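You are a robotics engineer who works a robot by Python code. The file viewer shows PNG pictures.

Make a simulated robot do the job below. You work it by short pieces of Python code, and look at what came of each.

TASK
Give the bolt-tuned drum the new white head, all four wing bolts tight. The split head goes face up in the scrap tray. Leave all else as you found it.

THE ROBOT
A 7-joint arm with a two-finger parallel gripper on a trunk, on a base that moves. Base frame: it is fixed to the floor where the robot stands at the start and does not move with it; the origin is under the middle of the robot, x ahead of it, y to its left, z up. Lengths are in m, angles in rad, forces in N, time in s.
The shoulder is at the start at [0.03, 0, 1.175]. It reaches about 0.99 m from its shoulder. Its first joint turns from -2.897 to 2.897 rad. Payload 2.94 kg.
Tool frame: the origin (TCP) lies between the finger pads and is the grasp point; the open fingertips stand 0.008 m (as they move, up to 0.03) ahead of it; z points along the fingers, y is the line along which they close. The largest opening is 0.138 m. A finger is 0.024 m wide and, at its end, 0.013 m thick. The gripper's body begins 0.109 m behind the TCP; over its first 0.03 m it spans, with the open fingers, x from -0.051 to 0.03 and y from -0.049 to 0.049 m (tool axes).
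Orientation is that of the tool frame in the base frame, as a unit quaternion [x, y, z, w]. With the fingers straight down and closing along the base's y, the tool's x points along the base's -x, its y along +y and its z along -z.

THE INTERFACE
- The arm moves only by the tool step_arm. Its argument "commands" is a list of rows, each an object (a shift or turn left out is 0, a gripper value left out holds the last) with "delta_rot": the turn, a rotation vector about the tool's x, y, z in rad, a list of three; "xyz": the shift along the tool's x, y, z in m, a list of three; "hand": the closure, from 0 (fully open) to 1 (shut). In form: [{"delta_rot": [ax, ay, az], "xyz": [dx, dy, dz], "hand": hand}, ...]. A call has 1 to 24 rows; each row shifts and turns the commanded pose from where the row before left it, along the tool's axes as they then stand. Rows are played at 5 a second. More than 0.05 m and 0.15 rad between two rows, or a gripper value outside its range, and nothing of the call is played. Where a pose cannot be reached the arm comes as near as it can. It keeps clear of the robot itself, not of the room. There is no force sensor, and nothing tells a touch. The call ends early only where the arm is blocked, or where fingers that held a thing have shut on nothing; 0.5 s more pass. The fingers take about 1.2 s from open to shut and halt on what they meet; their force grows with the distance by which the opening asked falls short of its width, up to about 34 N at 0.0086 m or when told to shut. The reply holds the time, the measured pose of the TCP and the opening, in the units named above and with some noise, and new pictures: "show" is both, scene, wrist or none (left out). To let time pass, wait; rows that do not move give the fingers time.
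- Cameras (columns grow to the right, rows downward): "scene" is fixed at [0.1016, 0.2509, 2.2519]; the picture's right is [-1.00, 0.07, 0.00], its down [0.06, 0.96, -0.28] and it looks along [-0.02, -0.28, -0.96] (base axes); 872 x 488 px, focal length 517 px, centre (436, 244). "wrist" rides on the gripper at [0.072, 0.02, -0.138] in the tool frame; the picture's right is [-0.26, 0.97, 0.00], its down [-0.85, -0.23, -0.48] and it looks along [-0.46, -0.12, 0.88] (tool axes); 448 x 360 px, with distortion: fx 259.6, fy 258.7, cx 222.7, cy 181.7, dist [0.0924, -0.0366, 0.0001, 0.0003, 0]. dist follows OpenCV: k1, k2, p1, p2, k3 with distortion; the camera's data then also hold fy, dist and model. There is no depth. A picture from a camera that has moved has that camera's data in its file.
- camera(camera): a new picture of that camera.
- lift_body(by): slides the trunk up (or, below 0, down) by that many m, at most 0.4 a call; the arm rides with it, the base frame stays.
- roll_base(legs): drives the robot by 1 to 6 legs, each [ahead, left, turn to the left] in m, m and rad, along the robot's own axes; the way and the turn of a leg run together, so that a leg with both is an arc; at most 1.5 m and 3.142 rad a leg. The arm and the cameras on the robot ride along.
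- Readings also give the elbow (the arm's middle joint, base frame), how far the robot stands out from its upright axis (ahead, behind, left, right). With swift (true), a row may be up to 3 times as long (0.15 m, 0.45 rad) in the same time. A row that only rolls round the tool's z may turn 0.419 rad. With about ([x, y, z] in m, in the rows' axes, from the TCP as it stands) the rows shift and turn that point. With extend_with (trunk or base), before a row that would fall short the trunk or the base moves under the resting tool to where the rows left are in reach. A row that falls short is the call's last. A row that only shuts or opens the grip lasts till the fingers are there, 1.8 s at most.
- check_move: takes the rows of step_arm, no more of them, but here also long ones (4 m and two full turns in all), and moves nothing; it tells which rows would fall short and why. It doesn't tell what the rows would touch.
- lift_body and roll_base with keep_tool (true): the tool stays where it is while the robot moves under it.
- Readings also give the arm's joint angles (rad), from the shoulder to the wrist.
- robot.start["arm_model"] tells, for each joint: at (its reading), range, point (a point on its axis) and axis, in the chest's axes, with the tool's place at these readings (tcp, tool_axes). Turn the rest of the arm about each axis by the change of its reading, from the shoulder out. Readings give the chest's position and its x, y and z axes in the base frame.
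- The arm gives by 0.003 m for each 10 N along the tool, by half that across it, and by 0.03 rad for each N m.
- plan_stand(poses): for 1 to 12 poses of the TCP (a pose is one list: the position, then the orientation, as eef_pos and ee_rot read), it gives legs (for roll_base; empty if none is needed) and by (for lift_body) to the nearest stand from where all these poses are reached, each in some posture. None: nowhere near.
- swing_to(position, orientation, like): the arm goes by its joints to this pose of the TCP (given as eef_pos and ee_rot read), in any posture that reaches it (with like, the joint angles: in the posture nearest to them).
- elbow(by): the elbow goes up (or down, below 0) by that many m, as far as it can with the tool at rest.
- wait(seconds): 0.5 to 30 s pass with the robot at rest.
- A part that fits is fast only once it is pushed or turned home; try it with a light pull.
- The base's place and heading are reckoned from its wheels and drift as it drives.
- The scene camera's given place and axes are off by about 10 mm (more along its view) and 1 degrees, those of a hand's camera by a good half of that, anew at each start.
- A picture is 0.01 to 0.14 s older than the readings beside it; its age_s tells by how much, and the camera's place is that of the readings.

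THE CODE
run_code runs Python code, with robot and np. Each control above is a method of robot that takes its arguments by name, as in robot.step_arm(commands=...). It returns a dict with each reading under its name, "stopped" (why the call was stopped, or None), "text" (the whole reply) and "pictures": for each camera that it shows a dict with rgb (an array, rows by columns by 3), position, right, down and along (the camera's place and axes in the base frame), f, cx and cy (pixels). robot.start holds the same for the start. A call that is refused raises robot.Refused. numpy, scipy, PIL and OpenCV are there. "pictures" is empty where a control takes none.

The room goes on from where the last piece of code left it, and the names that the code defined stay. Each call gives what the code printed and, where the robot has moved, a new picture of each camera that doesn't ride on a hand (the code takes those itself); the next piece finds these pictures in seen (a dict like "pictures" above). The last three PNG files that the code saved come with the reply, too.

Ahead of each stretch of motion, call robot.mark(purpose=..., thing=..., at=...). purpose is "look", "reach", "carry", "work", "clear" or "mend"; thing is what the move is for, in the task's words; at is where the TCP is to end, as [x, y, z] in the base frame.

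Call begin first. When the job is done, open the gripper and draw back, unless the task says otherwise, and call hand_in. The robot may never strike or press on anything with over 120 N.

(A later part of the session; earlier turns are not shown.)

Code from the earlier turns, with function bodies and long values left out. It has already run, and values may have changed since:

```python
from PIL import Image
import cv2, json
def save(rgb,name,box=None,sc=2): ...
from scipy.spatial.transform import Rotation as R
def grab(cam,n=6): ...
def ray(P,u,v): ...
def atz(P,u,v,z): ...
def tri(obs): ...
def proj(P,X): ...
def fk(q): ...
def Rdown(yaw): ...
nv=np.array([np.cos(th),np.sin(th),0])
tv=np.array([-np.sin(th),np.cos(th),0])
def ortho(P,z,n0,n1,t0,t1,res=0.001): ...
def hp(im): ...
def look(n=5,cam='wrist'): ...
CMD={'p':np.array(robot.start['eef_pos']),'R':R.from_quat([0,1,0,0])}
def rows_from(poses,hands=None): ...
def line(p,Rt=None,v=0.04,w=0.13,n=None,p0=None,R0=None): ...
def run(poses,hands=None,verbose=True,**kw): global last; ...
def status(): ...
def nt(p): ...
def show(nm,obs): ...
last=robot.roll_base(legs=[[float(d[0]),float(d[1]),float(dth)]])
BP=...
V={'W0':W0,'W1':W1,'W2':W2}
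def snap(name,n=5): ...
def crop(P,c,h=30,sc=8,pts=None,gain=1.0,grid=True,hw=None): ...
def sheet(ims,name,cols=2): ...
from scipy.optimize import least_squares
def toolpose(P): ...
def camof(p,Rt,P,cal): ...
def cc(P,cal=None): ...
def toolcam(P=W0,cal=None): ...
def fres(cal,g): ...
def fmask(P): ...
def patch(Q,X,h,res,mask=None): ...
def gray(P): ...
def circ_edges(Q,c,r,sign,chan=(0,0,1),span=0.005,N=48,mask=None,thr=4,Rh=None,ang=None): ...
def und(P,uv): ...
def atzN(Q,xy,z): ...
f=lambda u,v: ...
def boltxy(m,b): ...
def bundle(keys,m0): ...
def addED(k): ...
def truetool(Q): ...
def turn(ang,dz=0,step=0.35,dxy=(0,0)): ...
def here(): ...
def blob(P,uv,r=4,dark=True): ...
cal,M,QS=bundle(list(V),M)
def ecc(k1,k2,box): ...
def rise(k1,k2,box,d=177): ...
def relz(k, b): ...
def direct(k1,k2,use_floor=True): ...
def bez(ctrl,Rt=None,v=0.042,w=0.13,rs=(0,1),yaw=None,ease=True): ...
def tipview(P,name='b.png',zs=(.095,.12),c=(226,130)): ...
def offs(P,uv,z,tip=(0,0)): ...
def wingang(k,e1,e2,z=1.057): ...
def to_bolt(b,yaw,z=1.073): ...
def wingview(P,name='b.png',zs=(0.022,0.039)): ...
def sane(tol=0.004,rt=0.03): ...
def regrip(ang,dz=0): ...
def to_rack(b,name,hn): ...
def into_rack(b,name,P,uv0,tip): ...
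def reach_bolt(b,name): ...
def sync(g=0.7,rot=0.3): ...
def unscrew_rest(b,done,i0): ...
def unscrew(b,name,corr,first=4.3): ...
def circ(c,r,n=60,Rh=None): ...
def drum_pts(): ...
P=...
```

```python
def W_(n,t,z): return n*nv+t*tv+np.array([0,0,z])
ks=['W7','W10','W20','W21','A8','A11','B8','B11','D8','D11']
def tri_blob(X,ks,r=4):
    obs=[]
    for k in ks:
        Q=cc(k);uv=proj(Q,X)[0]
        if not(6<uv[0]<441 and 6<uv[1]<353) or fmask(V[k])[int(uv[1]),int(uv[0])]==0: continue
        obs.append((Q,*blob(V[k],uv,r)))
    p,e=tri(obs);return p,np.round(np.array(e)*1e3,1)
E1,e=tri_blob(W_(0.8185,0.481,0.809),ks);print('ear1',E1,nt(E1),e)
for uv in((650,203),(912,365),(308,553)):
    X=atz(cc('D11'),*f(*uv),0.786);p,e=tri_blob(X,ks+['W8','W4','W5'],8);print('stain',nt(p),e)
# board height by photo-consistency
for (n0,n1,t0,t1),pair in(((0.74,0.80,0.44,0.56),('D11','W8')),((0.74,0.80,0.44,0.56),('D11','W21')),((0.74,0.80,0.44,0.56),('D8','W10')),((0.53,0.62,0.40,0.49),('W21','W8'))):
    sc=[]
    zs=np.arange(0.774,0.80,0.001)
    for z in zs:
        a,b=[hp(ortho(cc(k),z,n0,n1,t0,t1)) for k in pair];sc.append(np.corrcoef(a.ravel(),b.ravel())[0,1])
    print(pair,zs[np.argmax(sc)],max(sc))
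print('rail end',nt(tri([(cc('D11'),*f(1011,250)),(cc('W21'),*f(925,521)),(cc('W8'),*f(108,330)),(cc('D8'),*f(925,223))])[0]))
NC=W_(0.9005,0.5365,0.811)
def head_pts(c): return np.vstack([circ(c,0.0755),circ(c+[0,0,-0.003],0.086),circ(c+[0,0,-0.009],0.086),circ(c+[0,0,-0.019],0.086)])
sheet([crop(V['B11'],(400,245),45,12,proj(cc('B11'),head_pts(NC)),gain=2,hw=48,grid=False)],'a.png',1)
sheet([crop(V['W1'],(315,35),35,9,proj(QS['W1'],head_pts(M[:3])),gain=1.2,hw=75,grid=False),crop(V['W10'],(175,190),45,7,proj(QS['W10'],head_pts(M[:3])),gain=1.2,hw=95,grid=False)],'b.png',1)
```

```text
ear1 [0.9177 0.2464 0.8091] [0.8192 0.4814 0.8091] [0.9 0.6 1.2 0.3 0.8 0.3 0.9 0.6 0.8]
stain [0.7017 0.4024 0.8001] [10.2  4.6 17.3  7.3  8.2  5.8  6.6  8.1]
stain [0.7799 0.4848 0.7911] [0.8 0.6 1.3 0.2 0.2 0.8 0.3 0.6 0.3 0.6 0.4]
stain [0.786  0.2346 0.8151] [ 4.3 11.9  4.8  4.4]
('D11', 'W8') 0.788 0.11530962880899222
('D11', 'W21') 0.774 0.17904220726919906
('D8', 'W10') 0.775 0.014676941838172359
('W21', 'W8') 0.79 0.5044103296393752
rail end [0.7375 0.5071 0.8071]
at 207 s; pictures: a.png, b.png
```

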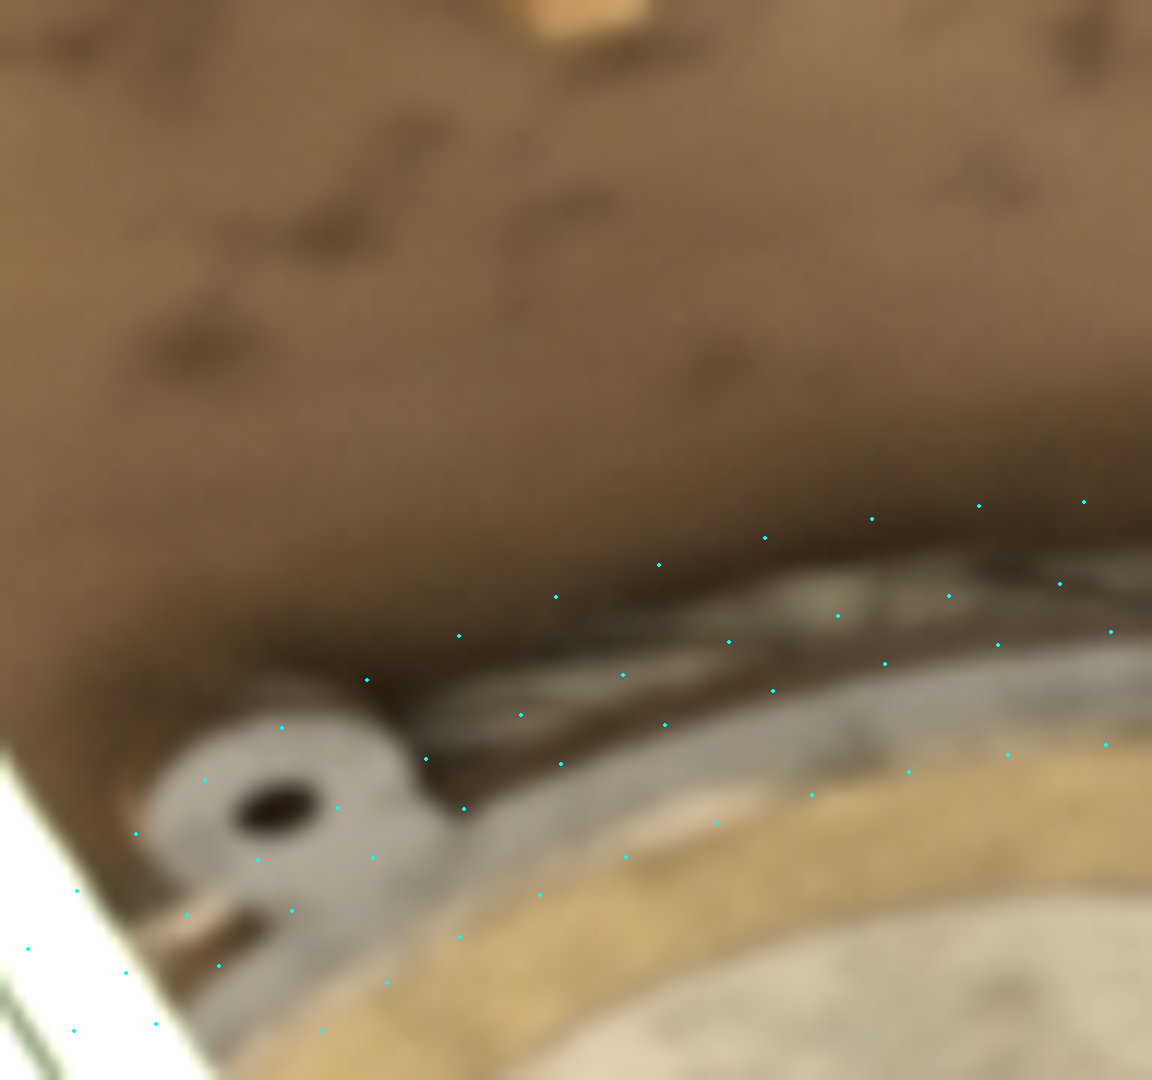

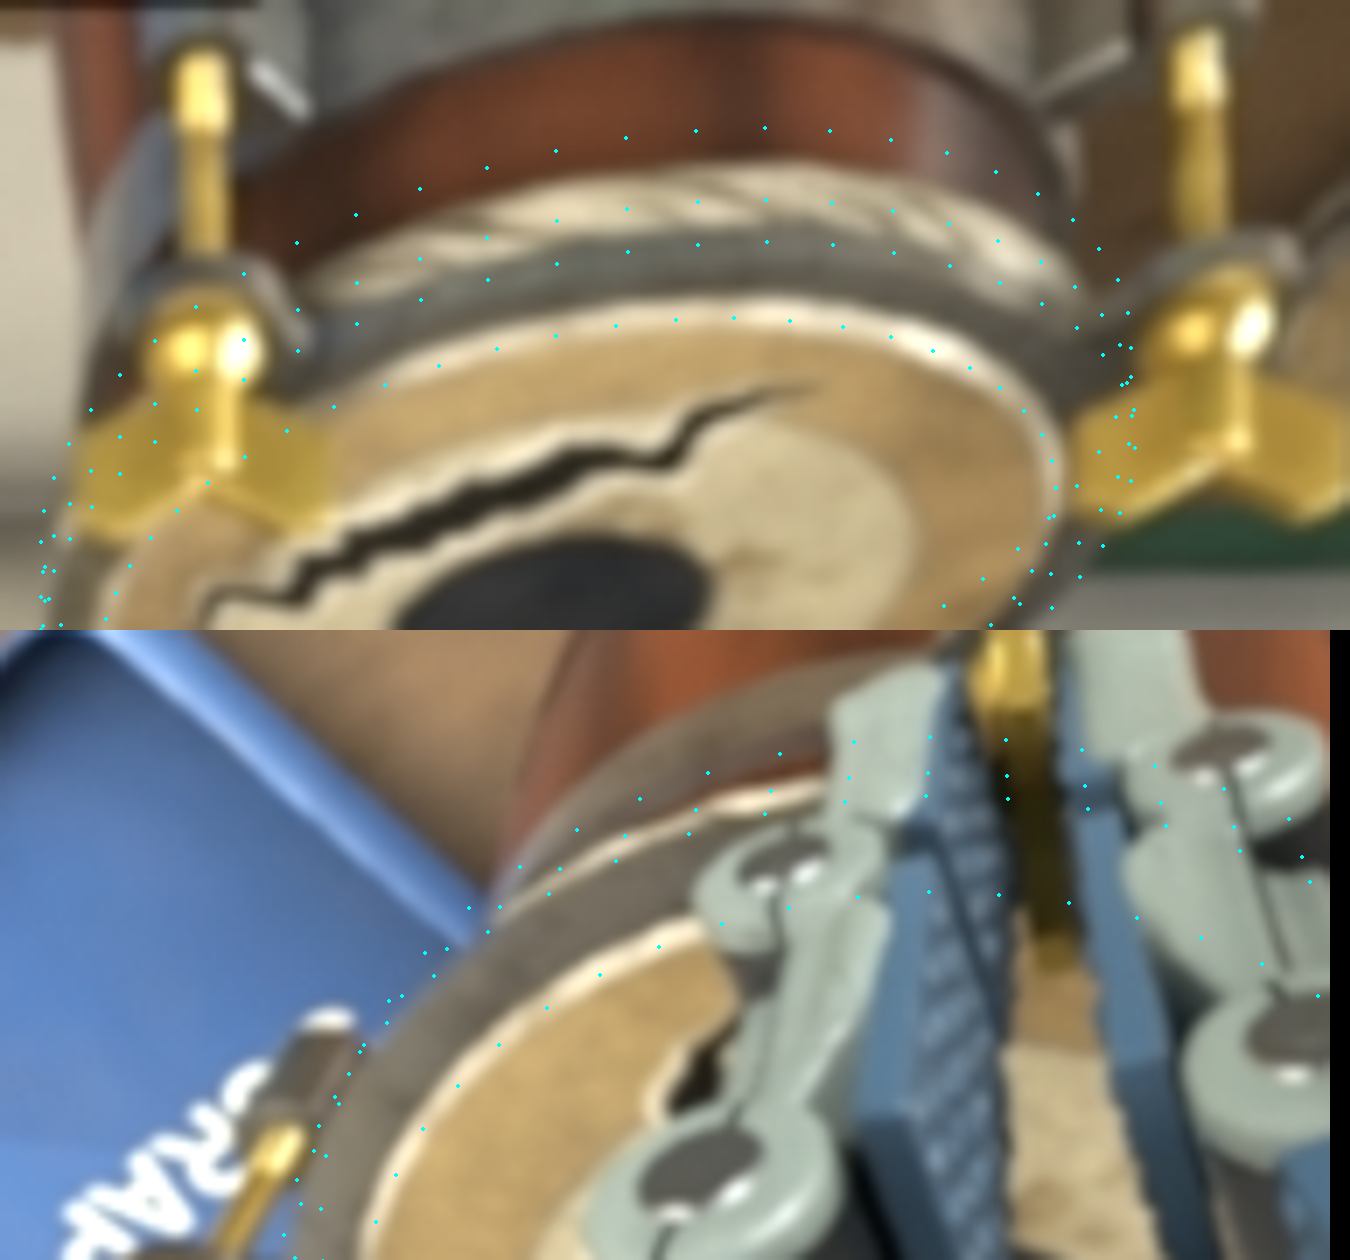

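```python
YB=M[5]+np.pi/4
p=CMD['p'];ps=bez([[*p[:2],1.08],[*p[:2],1.15],[*BP['B'],1.14],[*BP['B'],1.12],[*BP['B'],1.074]],Rdown(YB),rs=(0.2,0.88),v=0.046,w=0.145)
print(np.array([nt(p) for p,_ in ps]));t=robot.check_move(commands=rows_from(ps))['text'];print(t)
robot.mark(purpose='reach',thing='split head',at=[*map(float,BP['B']),1.045])
if 'every row' in t:
    run(ps,[0.75]*4+[0.70]*(len(ps)-4));P=snap('O0');sync()
    def drum_pts(): return np.vstack([circ(M[:3],0.0755),circ([*M[:2],1.031],0.086)]+[circ([*BP[b],1.031],0.012,12) for b in 'ABCD']+[[[*BP[b],0.99]] for b in 'ABCD'])
    sheet([crop(P,(224,180),180,3,proj(cc(P),drum_pts()),hw=224,grid=False)],'a.png',1);wingview(P,zs=(0.043,0.084));print(relz('O0','B'))
```

```text
[[0.729  0.3639 0.9062]
 [0.7288 0.3636 0.9321]
 [0.7282 0.3623 0.9633]
 [0.7262 0.3584 0.9989]
 [0.721  0.3484 1.0369]
 [0.7106 0.3282 1.0723]
 [0.6949 0.2977 1.0988]
 [0.6764 0.2618 1.1149]
 [0.6574 0.2249 1.1229]
 [0.6393 0.1898 1.1247]
 [0.623  0.158  1.1214]
 [0.6094 0.1316 1.1121]
 [0.6014 0.1161 1.0938]
 [0.6004 0.1142 1.074 ]]
every row is in reach
t 210.6 p [0.6087, -0.0479, 1.0736] err mm [-0.5  1.6 -0.4] rot err [ 0.0005 -0.0019 -0.0007] w 0.0412 q [0.511, 0.276, 0.087, 1.887, -0.024, 0.981, -1.204] elbow [0.3692, 0.1519, 1.5111]
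[-0.18  0.98 41.12]
at 211 s; pictures: scene, a.png, b.png
```

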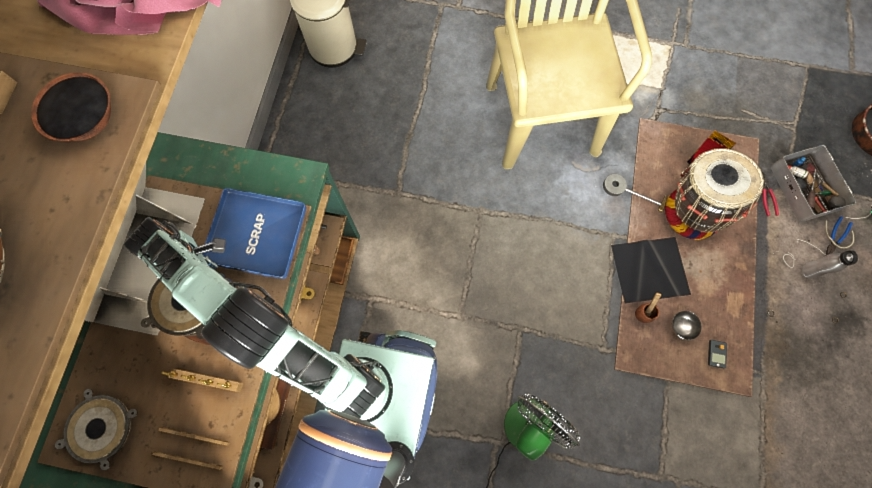

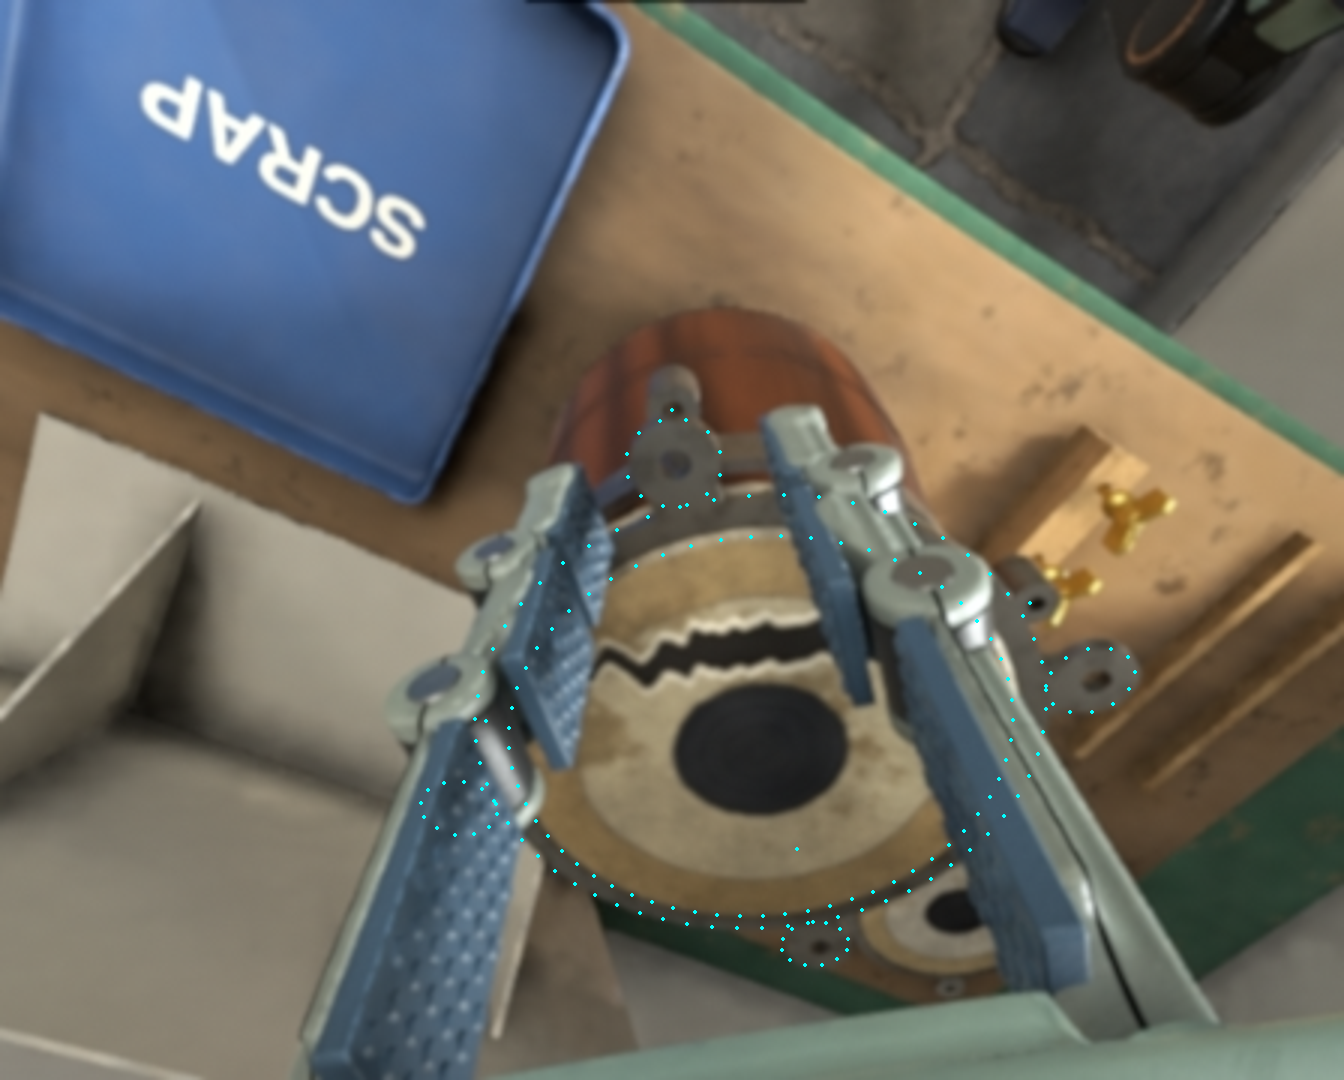

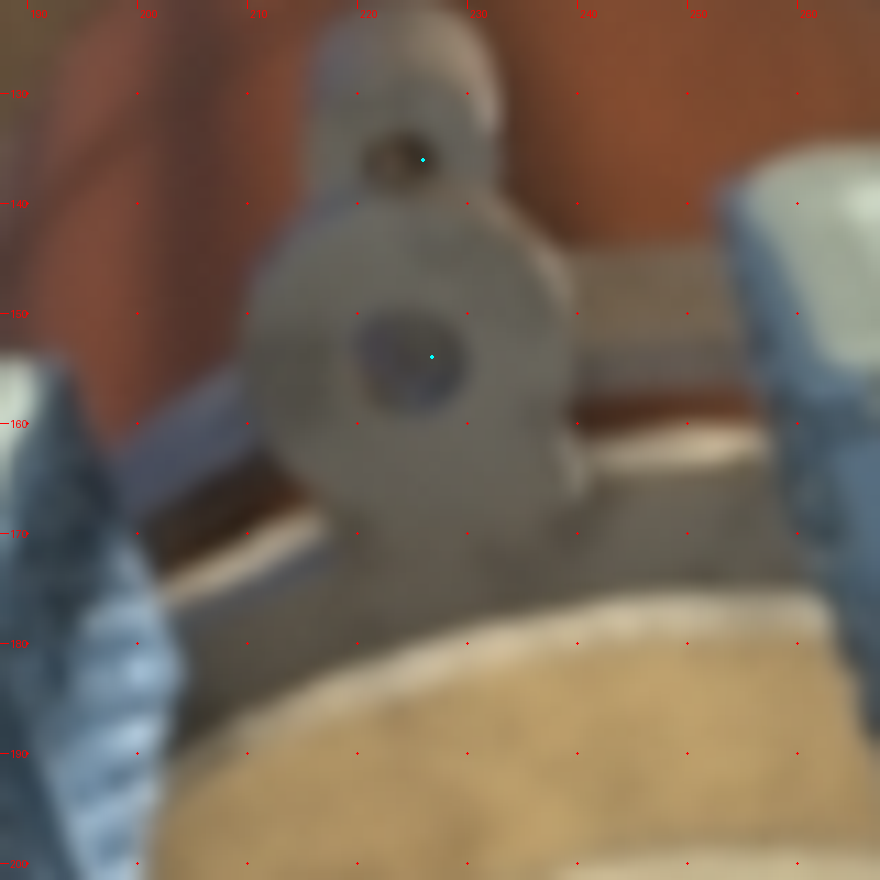

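```python
d=offs(P,(225,154.3),1.031);print(d*1e3)
pg=CMD['p']+[d[0],d[1],0]+CMD['R'].apply([0.0003,0,0]);pg[2]=1.045
ps=line(pg,v=0.012)
run(ps);P0=snap('O1')
if abs(last['eef_pos'][2]-pg[2])<0.003:
    run(here(),[1.0]);P=snap('O2')
sheet([crop(V[k],(228,175),50,6,gain=1.2) for k in('O1','O2') if k in V],'b.png',2);save(P['rgb'],'a.png',None,2.5)
```

```text
[ 0.9482 -1.222  50.8666]
t 211.7 p [0.6108, -0.0515, 1.0447] err mm [ 1.6 -1.8 -0.3] rot err [-0.0001 -0.0013 -0.0008] w 0.0412 q [0.508, 0.323, 0.084, 1.916, -0.031, 0.904, -1.199] elbow [0.3829, 0.1393, 1.5089]
t 212.4 p [0.6106, -0.0515, 1.0448] err mm [ 1.4 -1.8 -0.2] rot err [-0.0001 -0.0013 -0.0008] w 0.0201 q [0.508, 0.321, 0.084, 1.916, -0.031, 0.902, -1.199] elbow [0.3854, 0.1387, 1.507]
at 212 s; pictures: scene, b.png, a.png
```

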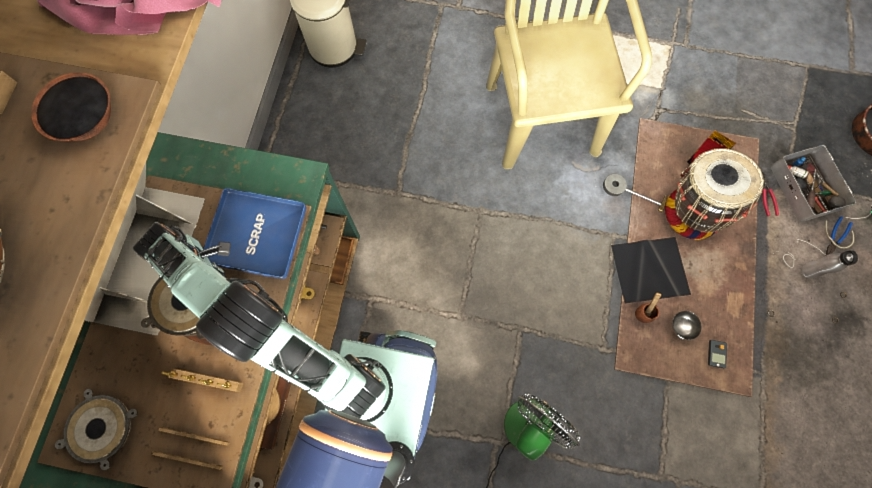

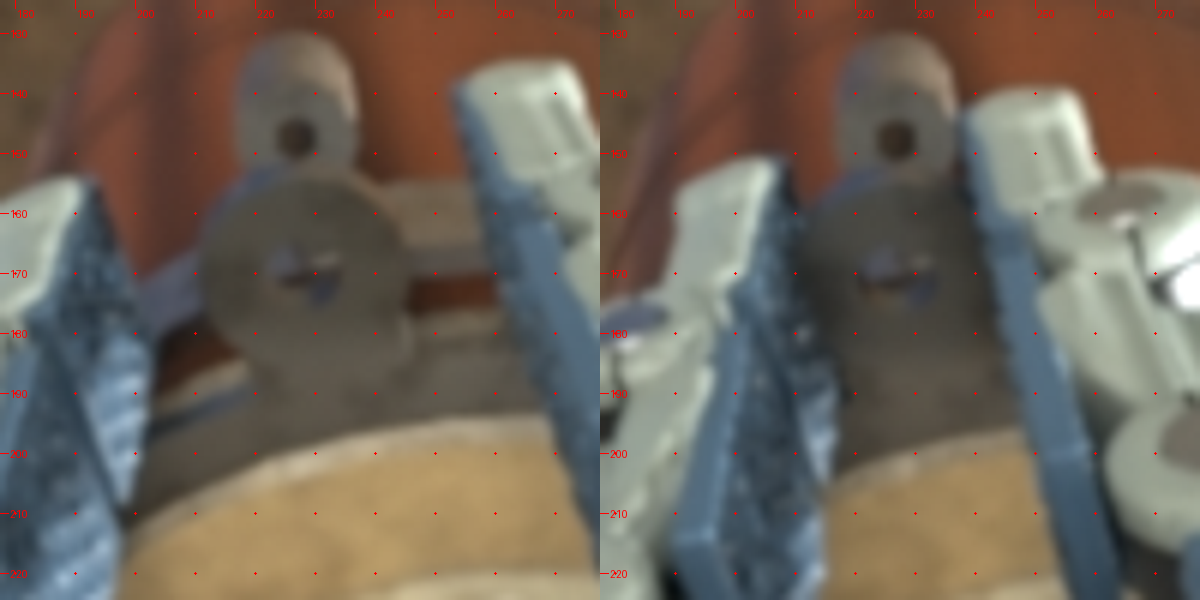

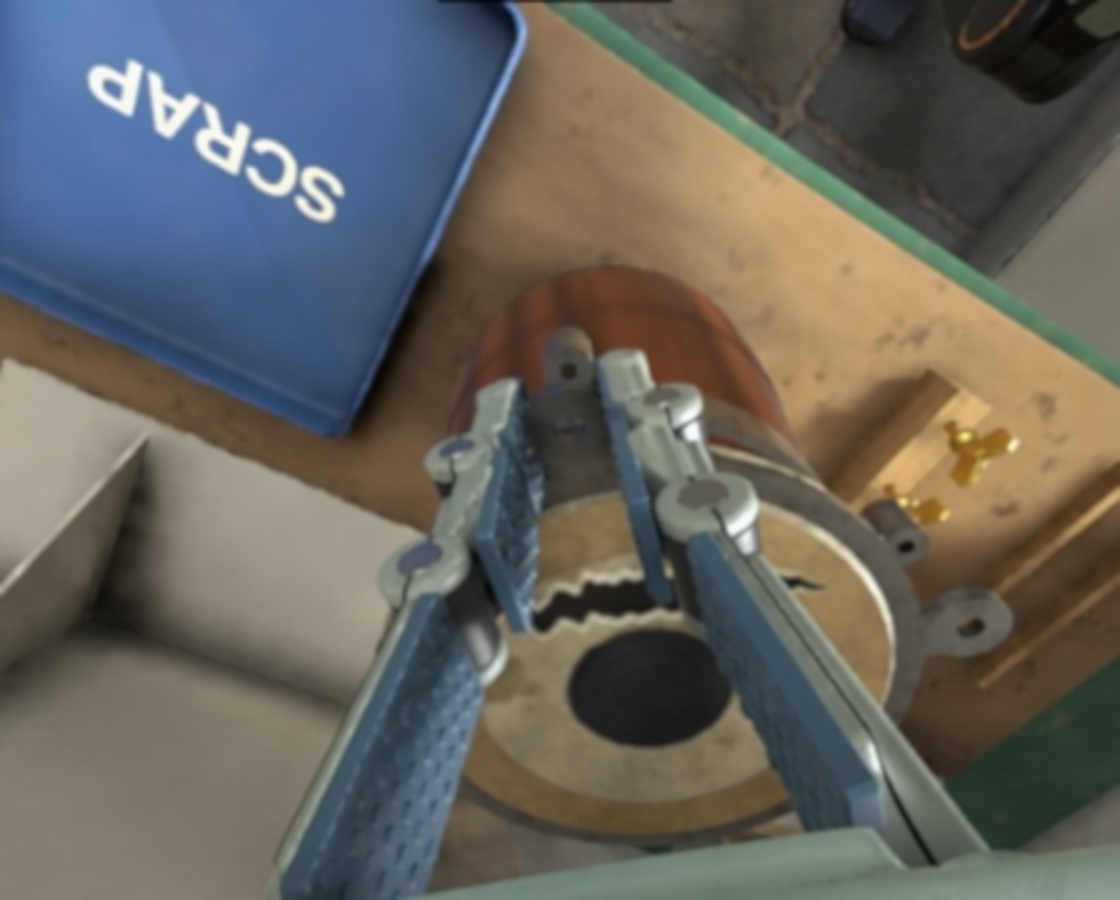

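```python
def spot(P,uv):
    g=P['rgb'].max(2);m=(g<70).astype(np.uint8);m=cv2.morphologyEx(m,cv2.MORPH_OPEN,np.ones((5,5),np.uint8))
    n,lab,st,ce=cv2.connectedComponentsWithStats(m);i=1+np.argmin(np.linalg.norm(ce[1:]-uv,axis=1)+1e3*(st[1:,4]<300));return ce[i],st[i]
TRAYC=W_(0.665,-0.075,0.795)
robot.mark(purpose='carry',thing='split head',at=[float(x) for x in W_(0.596,-0.144,0.83)])
run(line(CMD['p']+[0,0,0.012],v=0.003));P=snap('O3')
print(spot(V['O2'],(260,275)),spot(P,(260,275)));save(P['rgb'],'a.png',None,2.5)
```

```text
t 213.7 p [0.6104, -0.0506, 1.0572] err mm [ 1.2 -0.9  0.2] rot err [-0.003   0.0021 -0.0008] w 0.0201 q [0.506, 0.305, 0.084, 1.901, -0.035, 0.935, -1.194] elbow [0.3773, 0.1432, 1.5107]
(array([261.0286, 274.2449]), array([ 228,  252,   71,   47, 2515], dtype=int32)) (array([258.2833, 268.6008]), array([ 227,  248,   63,   43, 2157], dtype=int32))
at 214 s; pictures: scene, a.png
```

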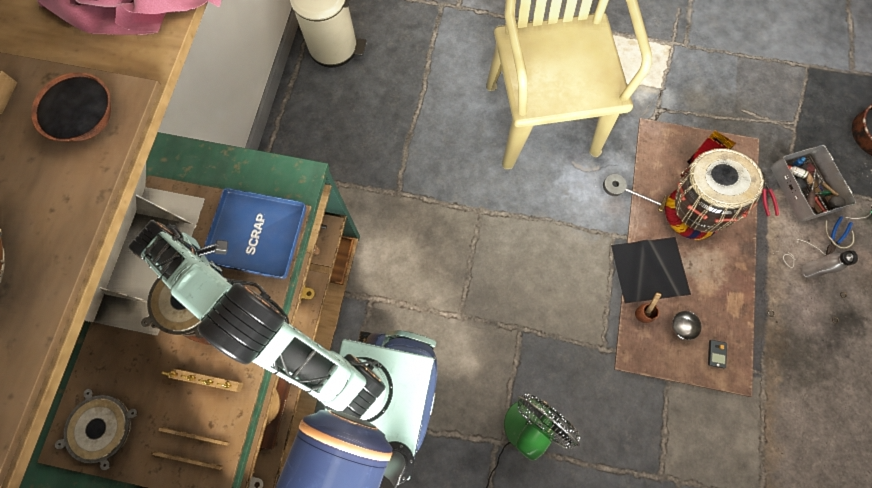

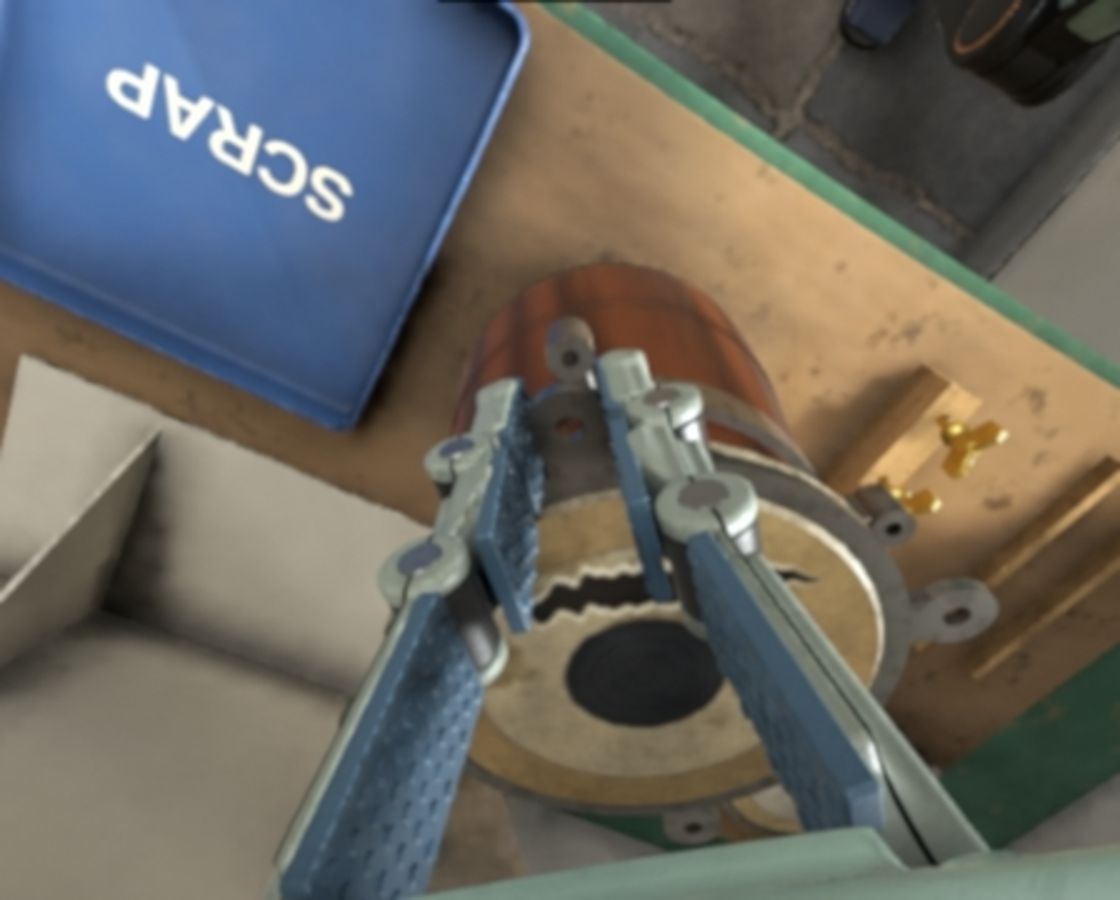

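```python
def fmask2(P):
    m=fmask(P)
    if 0.015<P.get('w',1)<0.04:
        m=np.full((360,448),255,np.uint8)
        for p in([(188,152),(212,148),(221,190),(216,256),(200,275),(185,355),(108,360),(148,228),(168,180)],[(235,138),(260,136),(284,152),(306,195),(306,222),(400,345),(328,335),(290,280),(276,246),(256,244),(238,175)],[(150,360),(345,326),(448,334),(448,360)]):
            cv2.fillPoly(m,[np.array(p,np.int32)],0)
    return m
RE=0.098
def headpose(k,x0=None,ears=(),verbose=True):
    # x: ear-hole position in tool frame (3), rotation vector (3) of head relative to nominal (level, centre on -x)
    P=V[k];Q=toolcam(P);x=np.array([0,0,0.014,0,0,0.]) if x0 is None else np.array(x0,float);xi=x.copy()
    def geo(x):
        Rh=R.from_rotvec(x[3:]);return x[:3]+Rh.apply([-RE,0,-0.003]),Rh
    for span in(0.012,0.005):
        c,Rh=geo(x);m=fmask2(P)
        E=[circ_edges(Q,c,M[3],1,mask=m,thr=10,N=100,Rh=Rh,span=span),circ_edges(Q,c,M[4],-1,mask=m,thr=3,N=160,Rh=Rh,span=min(span,.008))]
        U=[und(P,e) if len(e) else None for e in E]
        def res(x):
            c,Rh=geo(x);nrm=Rh.apply([0,0,1]);r=[(x[:3]-xi[:3])/0.001,(x[3:]-xi[3:])/np.array([.03,.2,.1])]
            for j in(0,1):
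                if U[j] is None:continue
                d=U[j][:,:1]*Q['right']+U[j][:,1:]*Q['down']+Q['along'];Y=Q['position']+d*((c-Q['position'])@nrm/(d@nrm))[:,None]
                r.append((np.linalg.norm(Y-c,axis=1)-M[3+j])/0.0006)
            for ang,uv in ears:
                r.append((proj(Q,c+Rh.apply([RE*np.cos(ang),RE*np.sin(ang),0.003]))[0]-uv)/0.3)
            return np.concatenate(r)
        o=least_squares(res,x,x_scale=1e-3,loss='cauchy');x=o.x
    if verbose:print(k,'ear mm',np.round(x[:3]*1e3,1),'rot deg',np.round(np.degrees(x[3:]),2),[len(e) for e in E],round(np.median(np.abs(o.fun)),2))
    return x
def headdraw(k,x,name='a.png',gain=1.0,extra=None):
    Rh=R.from_rotvec(x[3:]);c=x[:3]+Rh.apply([-RE,0,-0.003]);P=V[k]
    pts=np.vstack([circ(c,r,48,Rh) for r in(M[3],M[4],0.0755)]+[circ(c+Rh.apply([0,0,.003]),RE,4,Rh)])
    uv=proj(toolcam(P),pts)
    if extra is not None: uv=np.vstack([uv,proj(cc(k),extra)])
    sheet([crop(P,(224,180),180,3,uv,hw=224,grid=False,gain=gain)],name,1)
X2=headpose('O2');X3=headpose('O3',[0,0,.014,0,0.07,0])
run(line(CMD['p']+[0,0,0.016],v=0.004));P=snap('O4');X4=headpose('O4',[0,0,.014,0,0.12,0]);headdraw('O4',X4)
```

```text
O2 ear mm [ 0.6  0.  14.4] rot deg [-0.12 -0.16 -0.57] [74, 58] 0.21
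O3 ear mm [ 0.3  0.  14.6] rot deg [-0.42  3.61 -0.09] [66, 56] 0.27
t 215.1 p [0.6105, -0.0493, 1.0719] err mm [ 1.3  0.4 -1.1] rot err [-0.0011  0.0026  0.0011] w 0.0201 q [0.506, 0.283, 0.086, 1.883, -0.031, 0.977, -1.197] elbow [0.3735, 0.1468, 1.5107]
O4 ear mm [ 0.2  0.  14.5] rot deg [-0.19  8.64 -0.06] [66, 55] 0.27
at 215 s; pictures: scene, a.png
```

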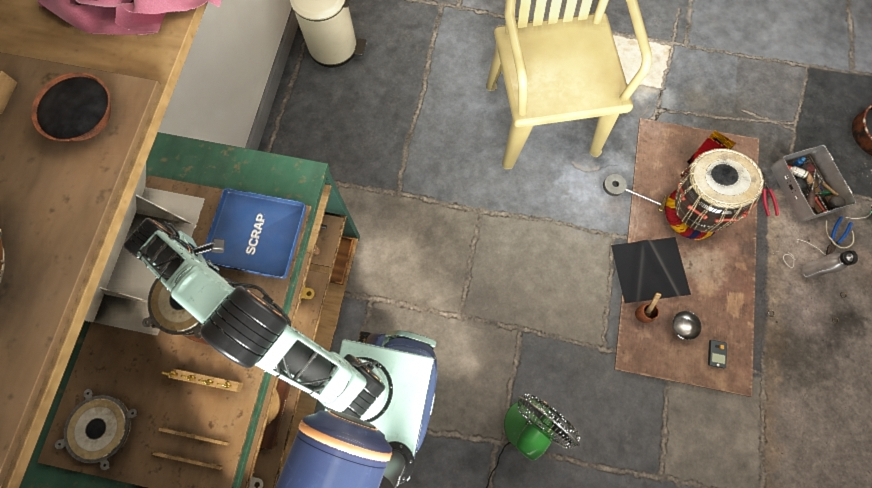

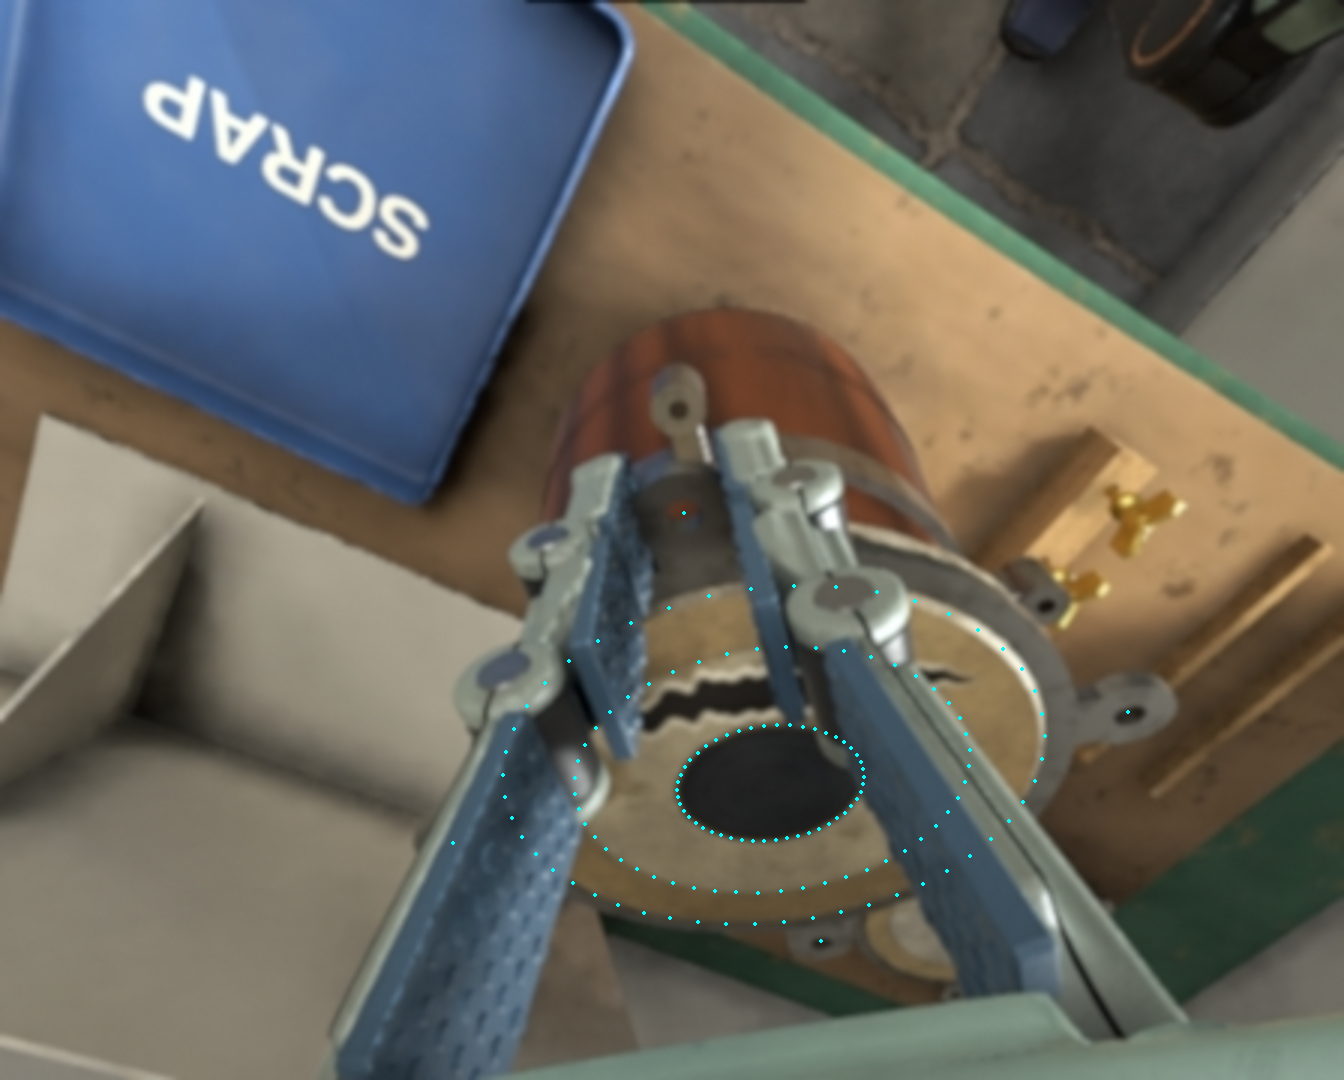

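```python
PIN=np.array([0,0,0.016])
def lean(ang,dp=(0,0,0),n=None,piv=PIN):
    p0,R0=CMD['p'],CMD['R'];X=p0+R0.apply(piv);n=n or int(np.ceil(max(abs(ang)/0.05,np.linalg.norm(dp)/0.006)));out=[]
    for s in np.arange(1,n+1)/n:
        Rn=R0*R.from_rotvec([0,-ang*s,0]);out.append((X+np.array(dp)*s-Rn.apply(piv),Rn))
    return out
run(lean(np.radians(10)));P=snap('O5');X5=headpose('O5',[0,0,.0145,0,np.radians(16),0]);headdraw('O5',X5)
```

```text
t 216.4 p [0.6079, -0.0523, 1.0715] err mm [ 1.1 -1.2 -1.3] rot err [-0.0002 -0.0006  0.0031] w 0.0201 q [0.642, 0.257, 0.106, 1.936, 0.182, 0.916, -1.44] elbow [0.3552, 0.1435, 1.5153]
O5 ear mm [ 0.2 -0.   0.8] rot deg [ 2.47 19.82 -1.63] [34, 17] 0.65
at 216 s; pictures: scene, a.png
```

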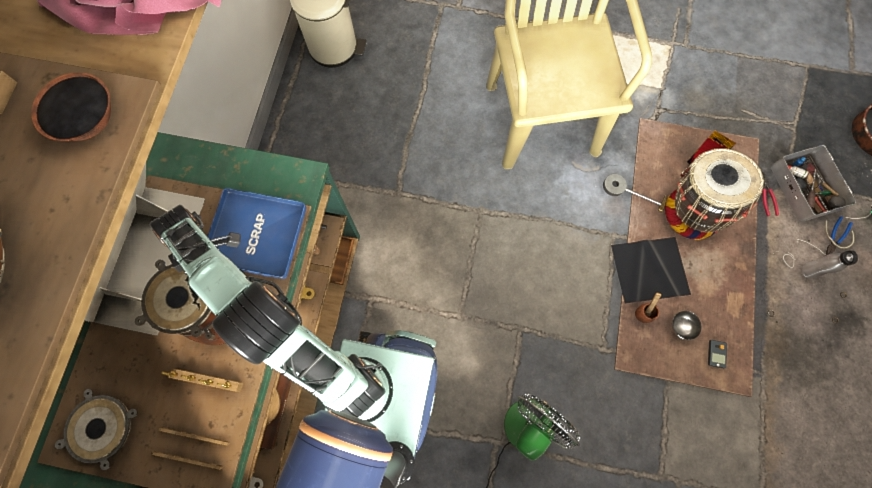

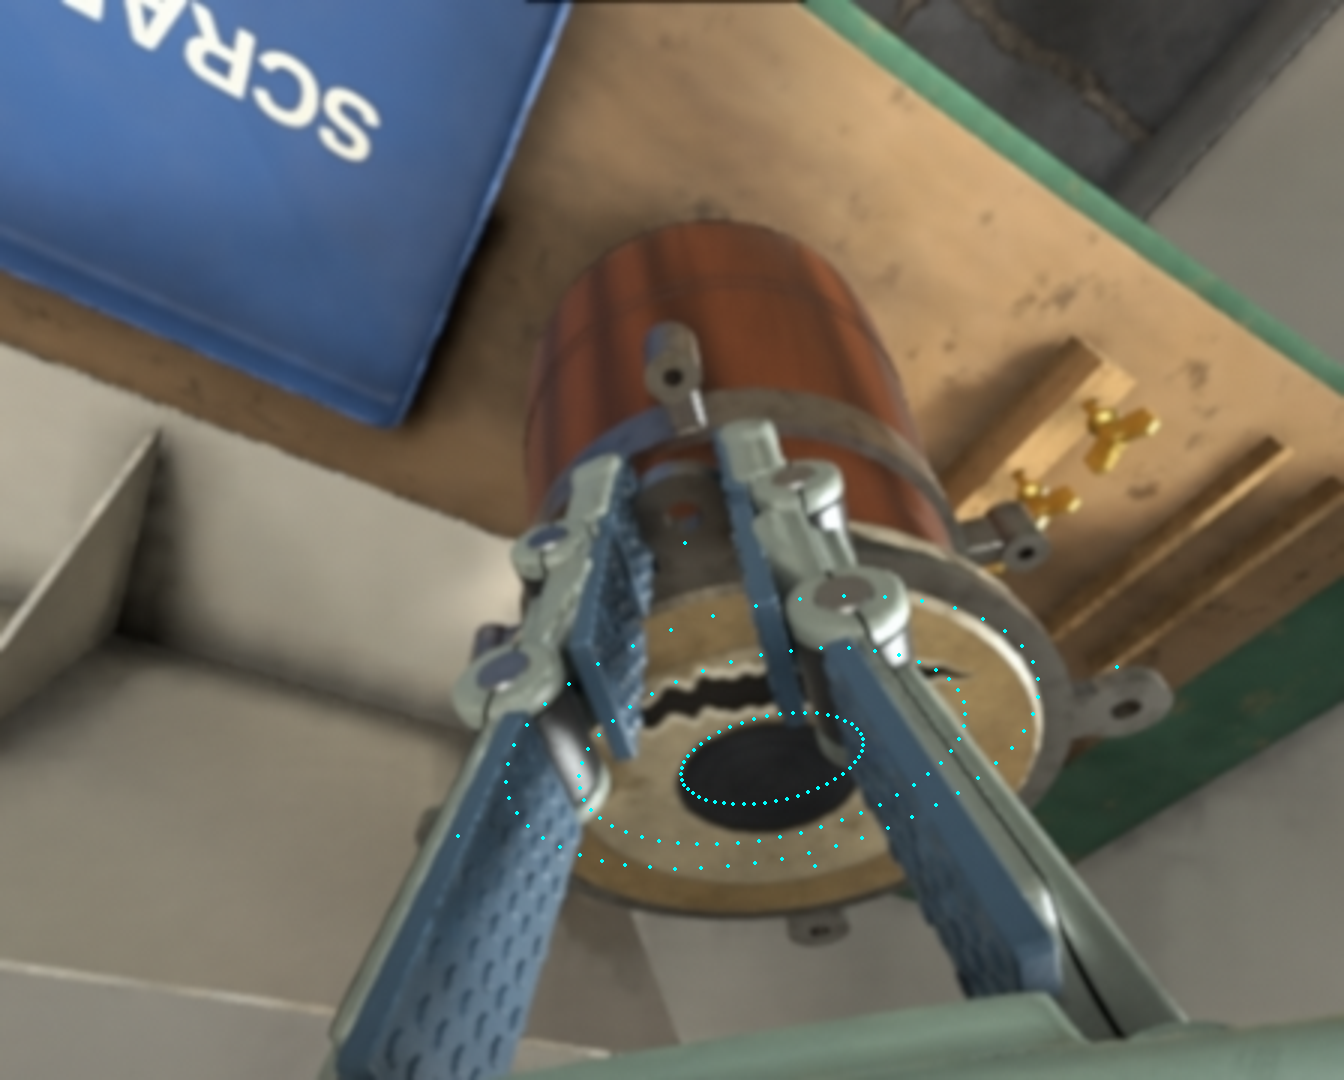

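```python
X5=headpose('O5',[0,0,.0145,0,np.radians(10),0])
zs=np.arange(0.78,0.81,0.001)
for pair in(('O0','A7'),('O0','B7'),('A7','B7'),('O5','A7')):
    sc=[np.corrcoef(*[hp(ortho(cc(k),z,0.62,0.68,-0.14,0.0)).ravel() for k in pair])[0,1] for z in zs];print(pair,zs[np.argmax(sc)],max(sc))
print(nt(tri([(cc('W10'),*f(18,541)),(cc('W20'),*f(88,488)),(cc('B7'),117/2,338/2),(cc('B0'),452/2,505/2)])[0]))
print(nt(tri([(cc('W10'),*f(290,723)),(cc('W20'),*f(323,656)),(cc('A7'),226/2,421/2),(cc('B0'),710/2,455/2)])[0]))
sheet([Image.fromarray(ortho(cc(k),0.812,0.48,0.88,-0.27,0.13,0.001)) for k in('O0','A7','B7')],'a.png',3)
```

```text
O5 ear mm [-0.1  0.  14.6] rot deg [-0.27  9.92 -0.04] [65, 52] 0.26
('O0', 'A7') 0.797 0.7391884535660682
('O0', 'B7') 0.81 0.8999227473573567
('A7', 'B7') 0.795 0.9271286895218623
('O5', 'A7') 0.798 0.31710429737578794
[ 0.5178 -0.1859  0.8097]
[ 0.7671 -0.1835  0.8164]
at 216 s; pictures: a.png
```

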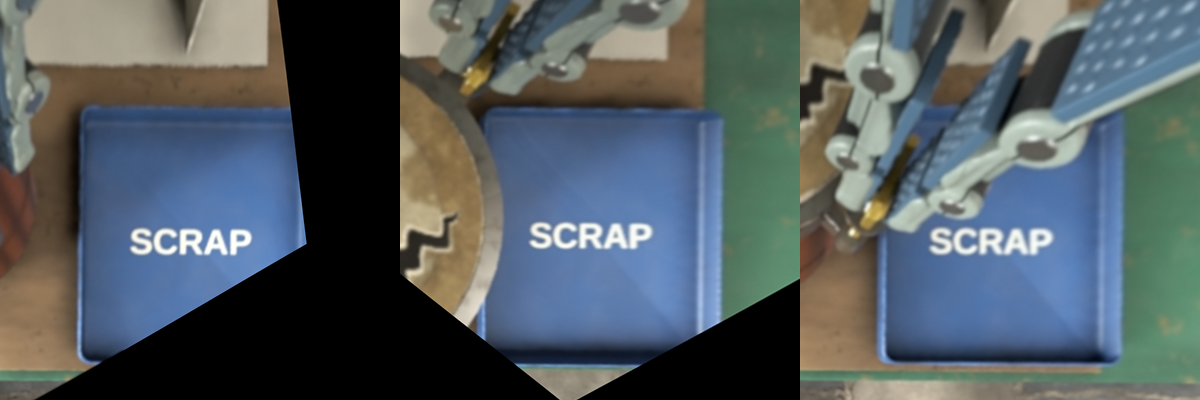

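```python
sync();p=CMD['p'];T=W_(0.577,-0.137,0.842)
ps=bez([[*p[:2],1.125],[*T[:2],1.15],[*T[:2],1.13],[*T[:2],1.05],T],None,v=0.026)
print(np.array([nt(p) for p,_ in ps]));t=robot.check_move(commands=rows_from(ps[:24]))['text'];print(len(ps),t)
```

```text
[[ 0.599   0.1073  1.0826]
 [ 0.5981  0.0978  1.0914]
 [ 0.597   0.0848  1.0989]
 [ 0.5956  0.0693  1.1054]
 [ 0.594   0.0517  1.111 ]
 [ 0.5922  0.0321  1.1158]
 [ 0.5903  0.0109  1.1196]
 [ 0.5883 -0.0118  1.1222]
 [ 0.5861 -0.0357  1.1231]
 [ 0.5839 -0.0604  1.1211]
 [ 0.5817 -0.0849  1.1147]
 [ 0.5797 -0.1065  1.101 ]
 [ 0.5784 -0.1214  1.0799]
 [ 0.5777 -0.1293  1.0554]
 [ 0.5773 -0.1333  1.0303]
 [ 0.5772 -0.1352  1.0055]
 [ 0.5771 -0.1362  0.9815]
 [ 0.577  -0.1367  0.9585]
 [ 0.577  -0.1369  0.9369]
 [ 0.577  -0.137   0.9167]
 [ 0.577  -0.137   0.8981]
 [ 0.577  -0.137   0.8812]
 [ 0.577  -0.137   0.8662]
 [ 0.577  -0.137   0.8531]
 [ 0.577  -0.137   0.842 ]]
25 every row is in reach
at 216 s; pictures: scene
```

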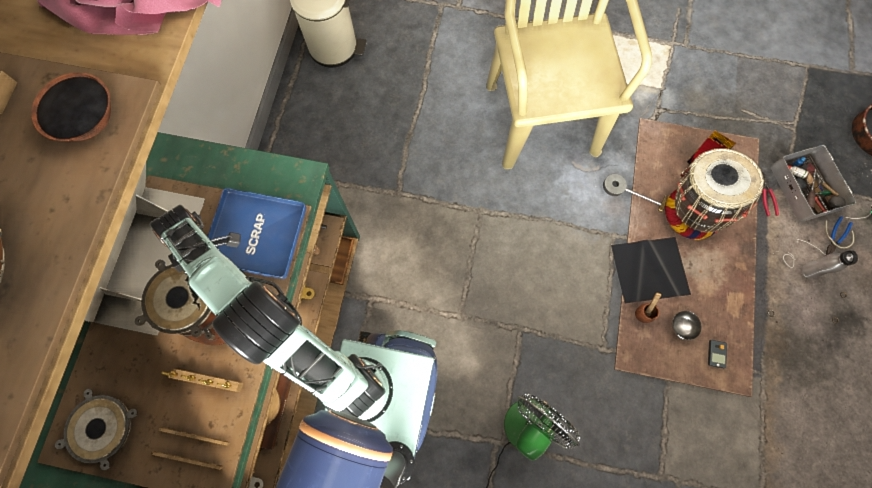

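```python
ps=bez([[*p[:2],1.125],[*T[:2],1.14],[*T[:2],1.12],[*T[:2],1.05],T],None,v=0.028);print(len(ps))
run(ps);P=snap('O6');X6=headpose('O6',X5);headdraw('O6',X6);print(toolpose(P)[0])
```

```text
23
t 221.4 p [0.5199, -0.2868, 0.841] err mm [ 0.1 -1.4 -1. ] rot err [ 0.0002 -0.0007  0.0023] w 0.0201 q [0.974, 1.002, 0.061, 1.384, 0.171, 0.792, -1.857] elbow [0.3781, -0.0636, 1.3402]
O6 ear mm [-0.1  0.  14.7] rot deg [-0.25  9.93 -0.04] [65, 52] 0.25
[ 0.52   -0.287   0.8428]
at 221 s; pictures: scene, a.png
```

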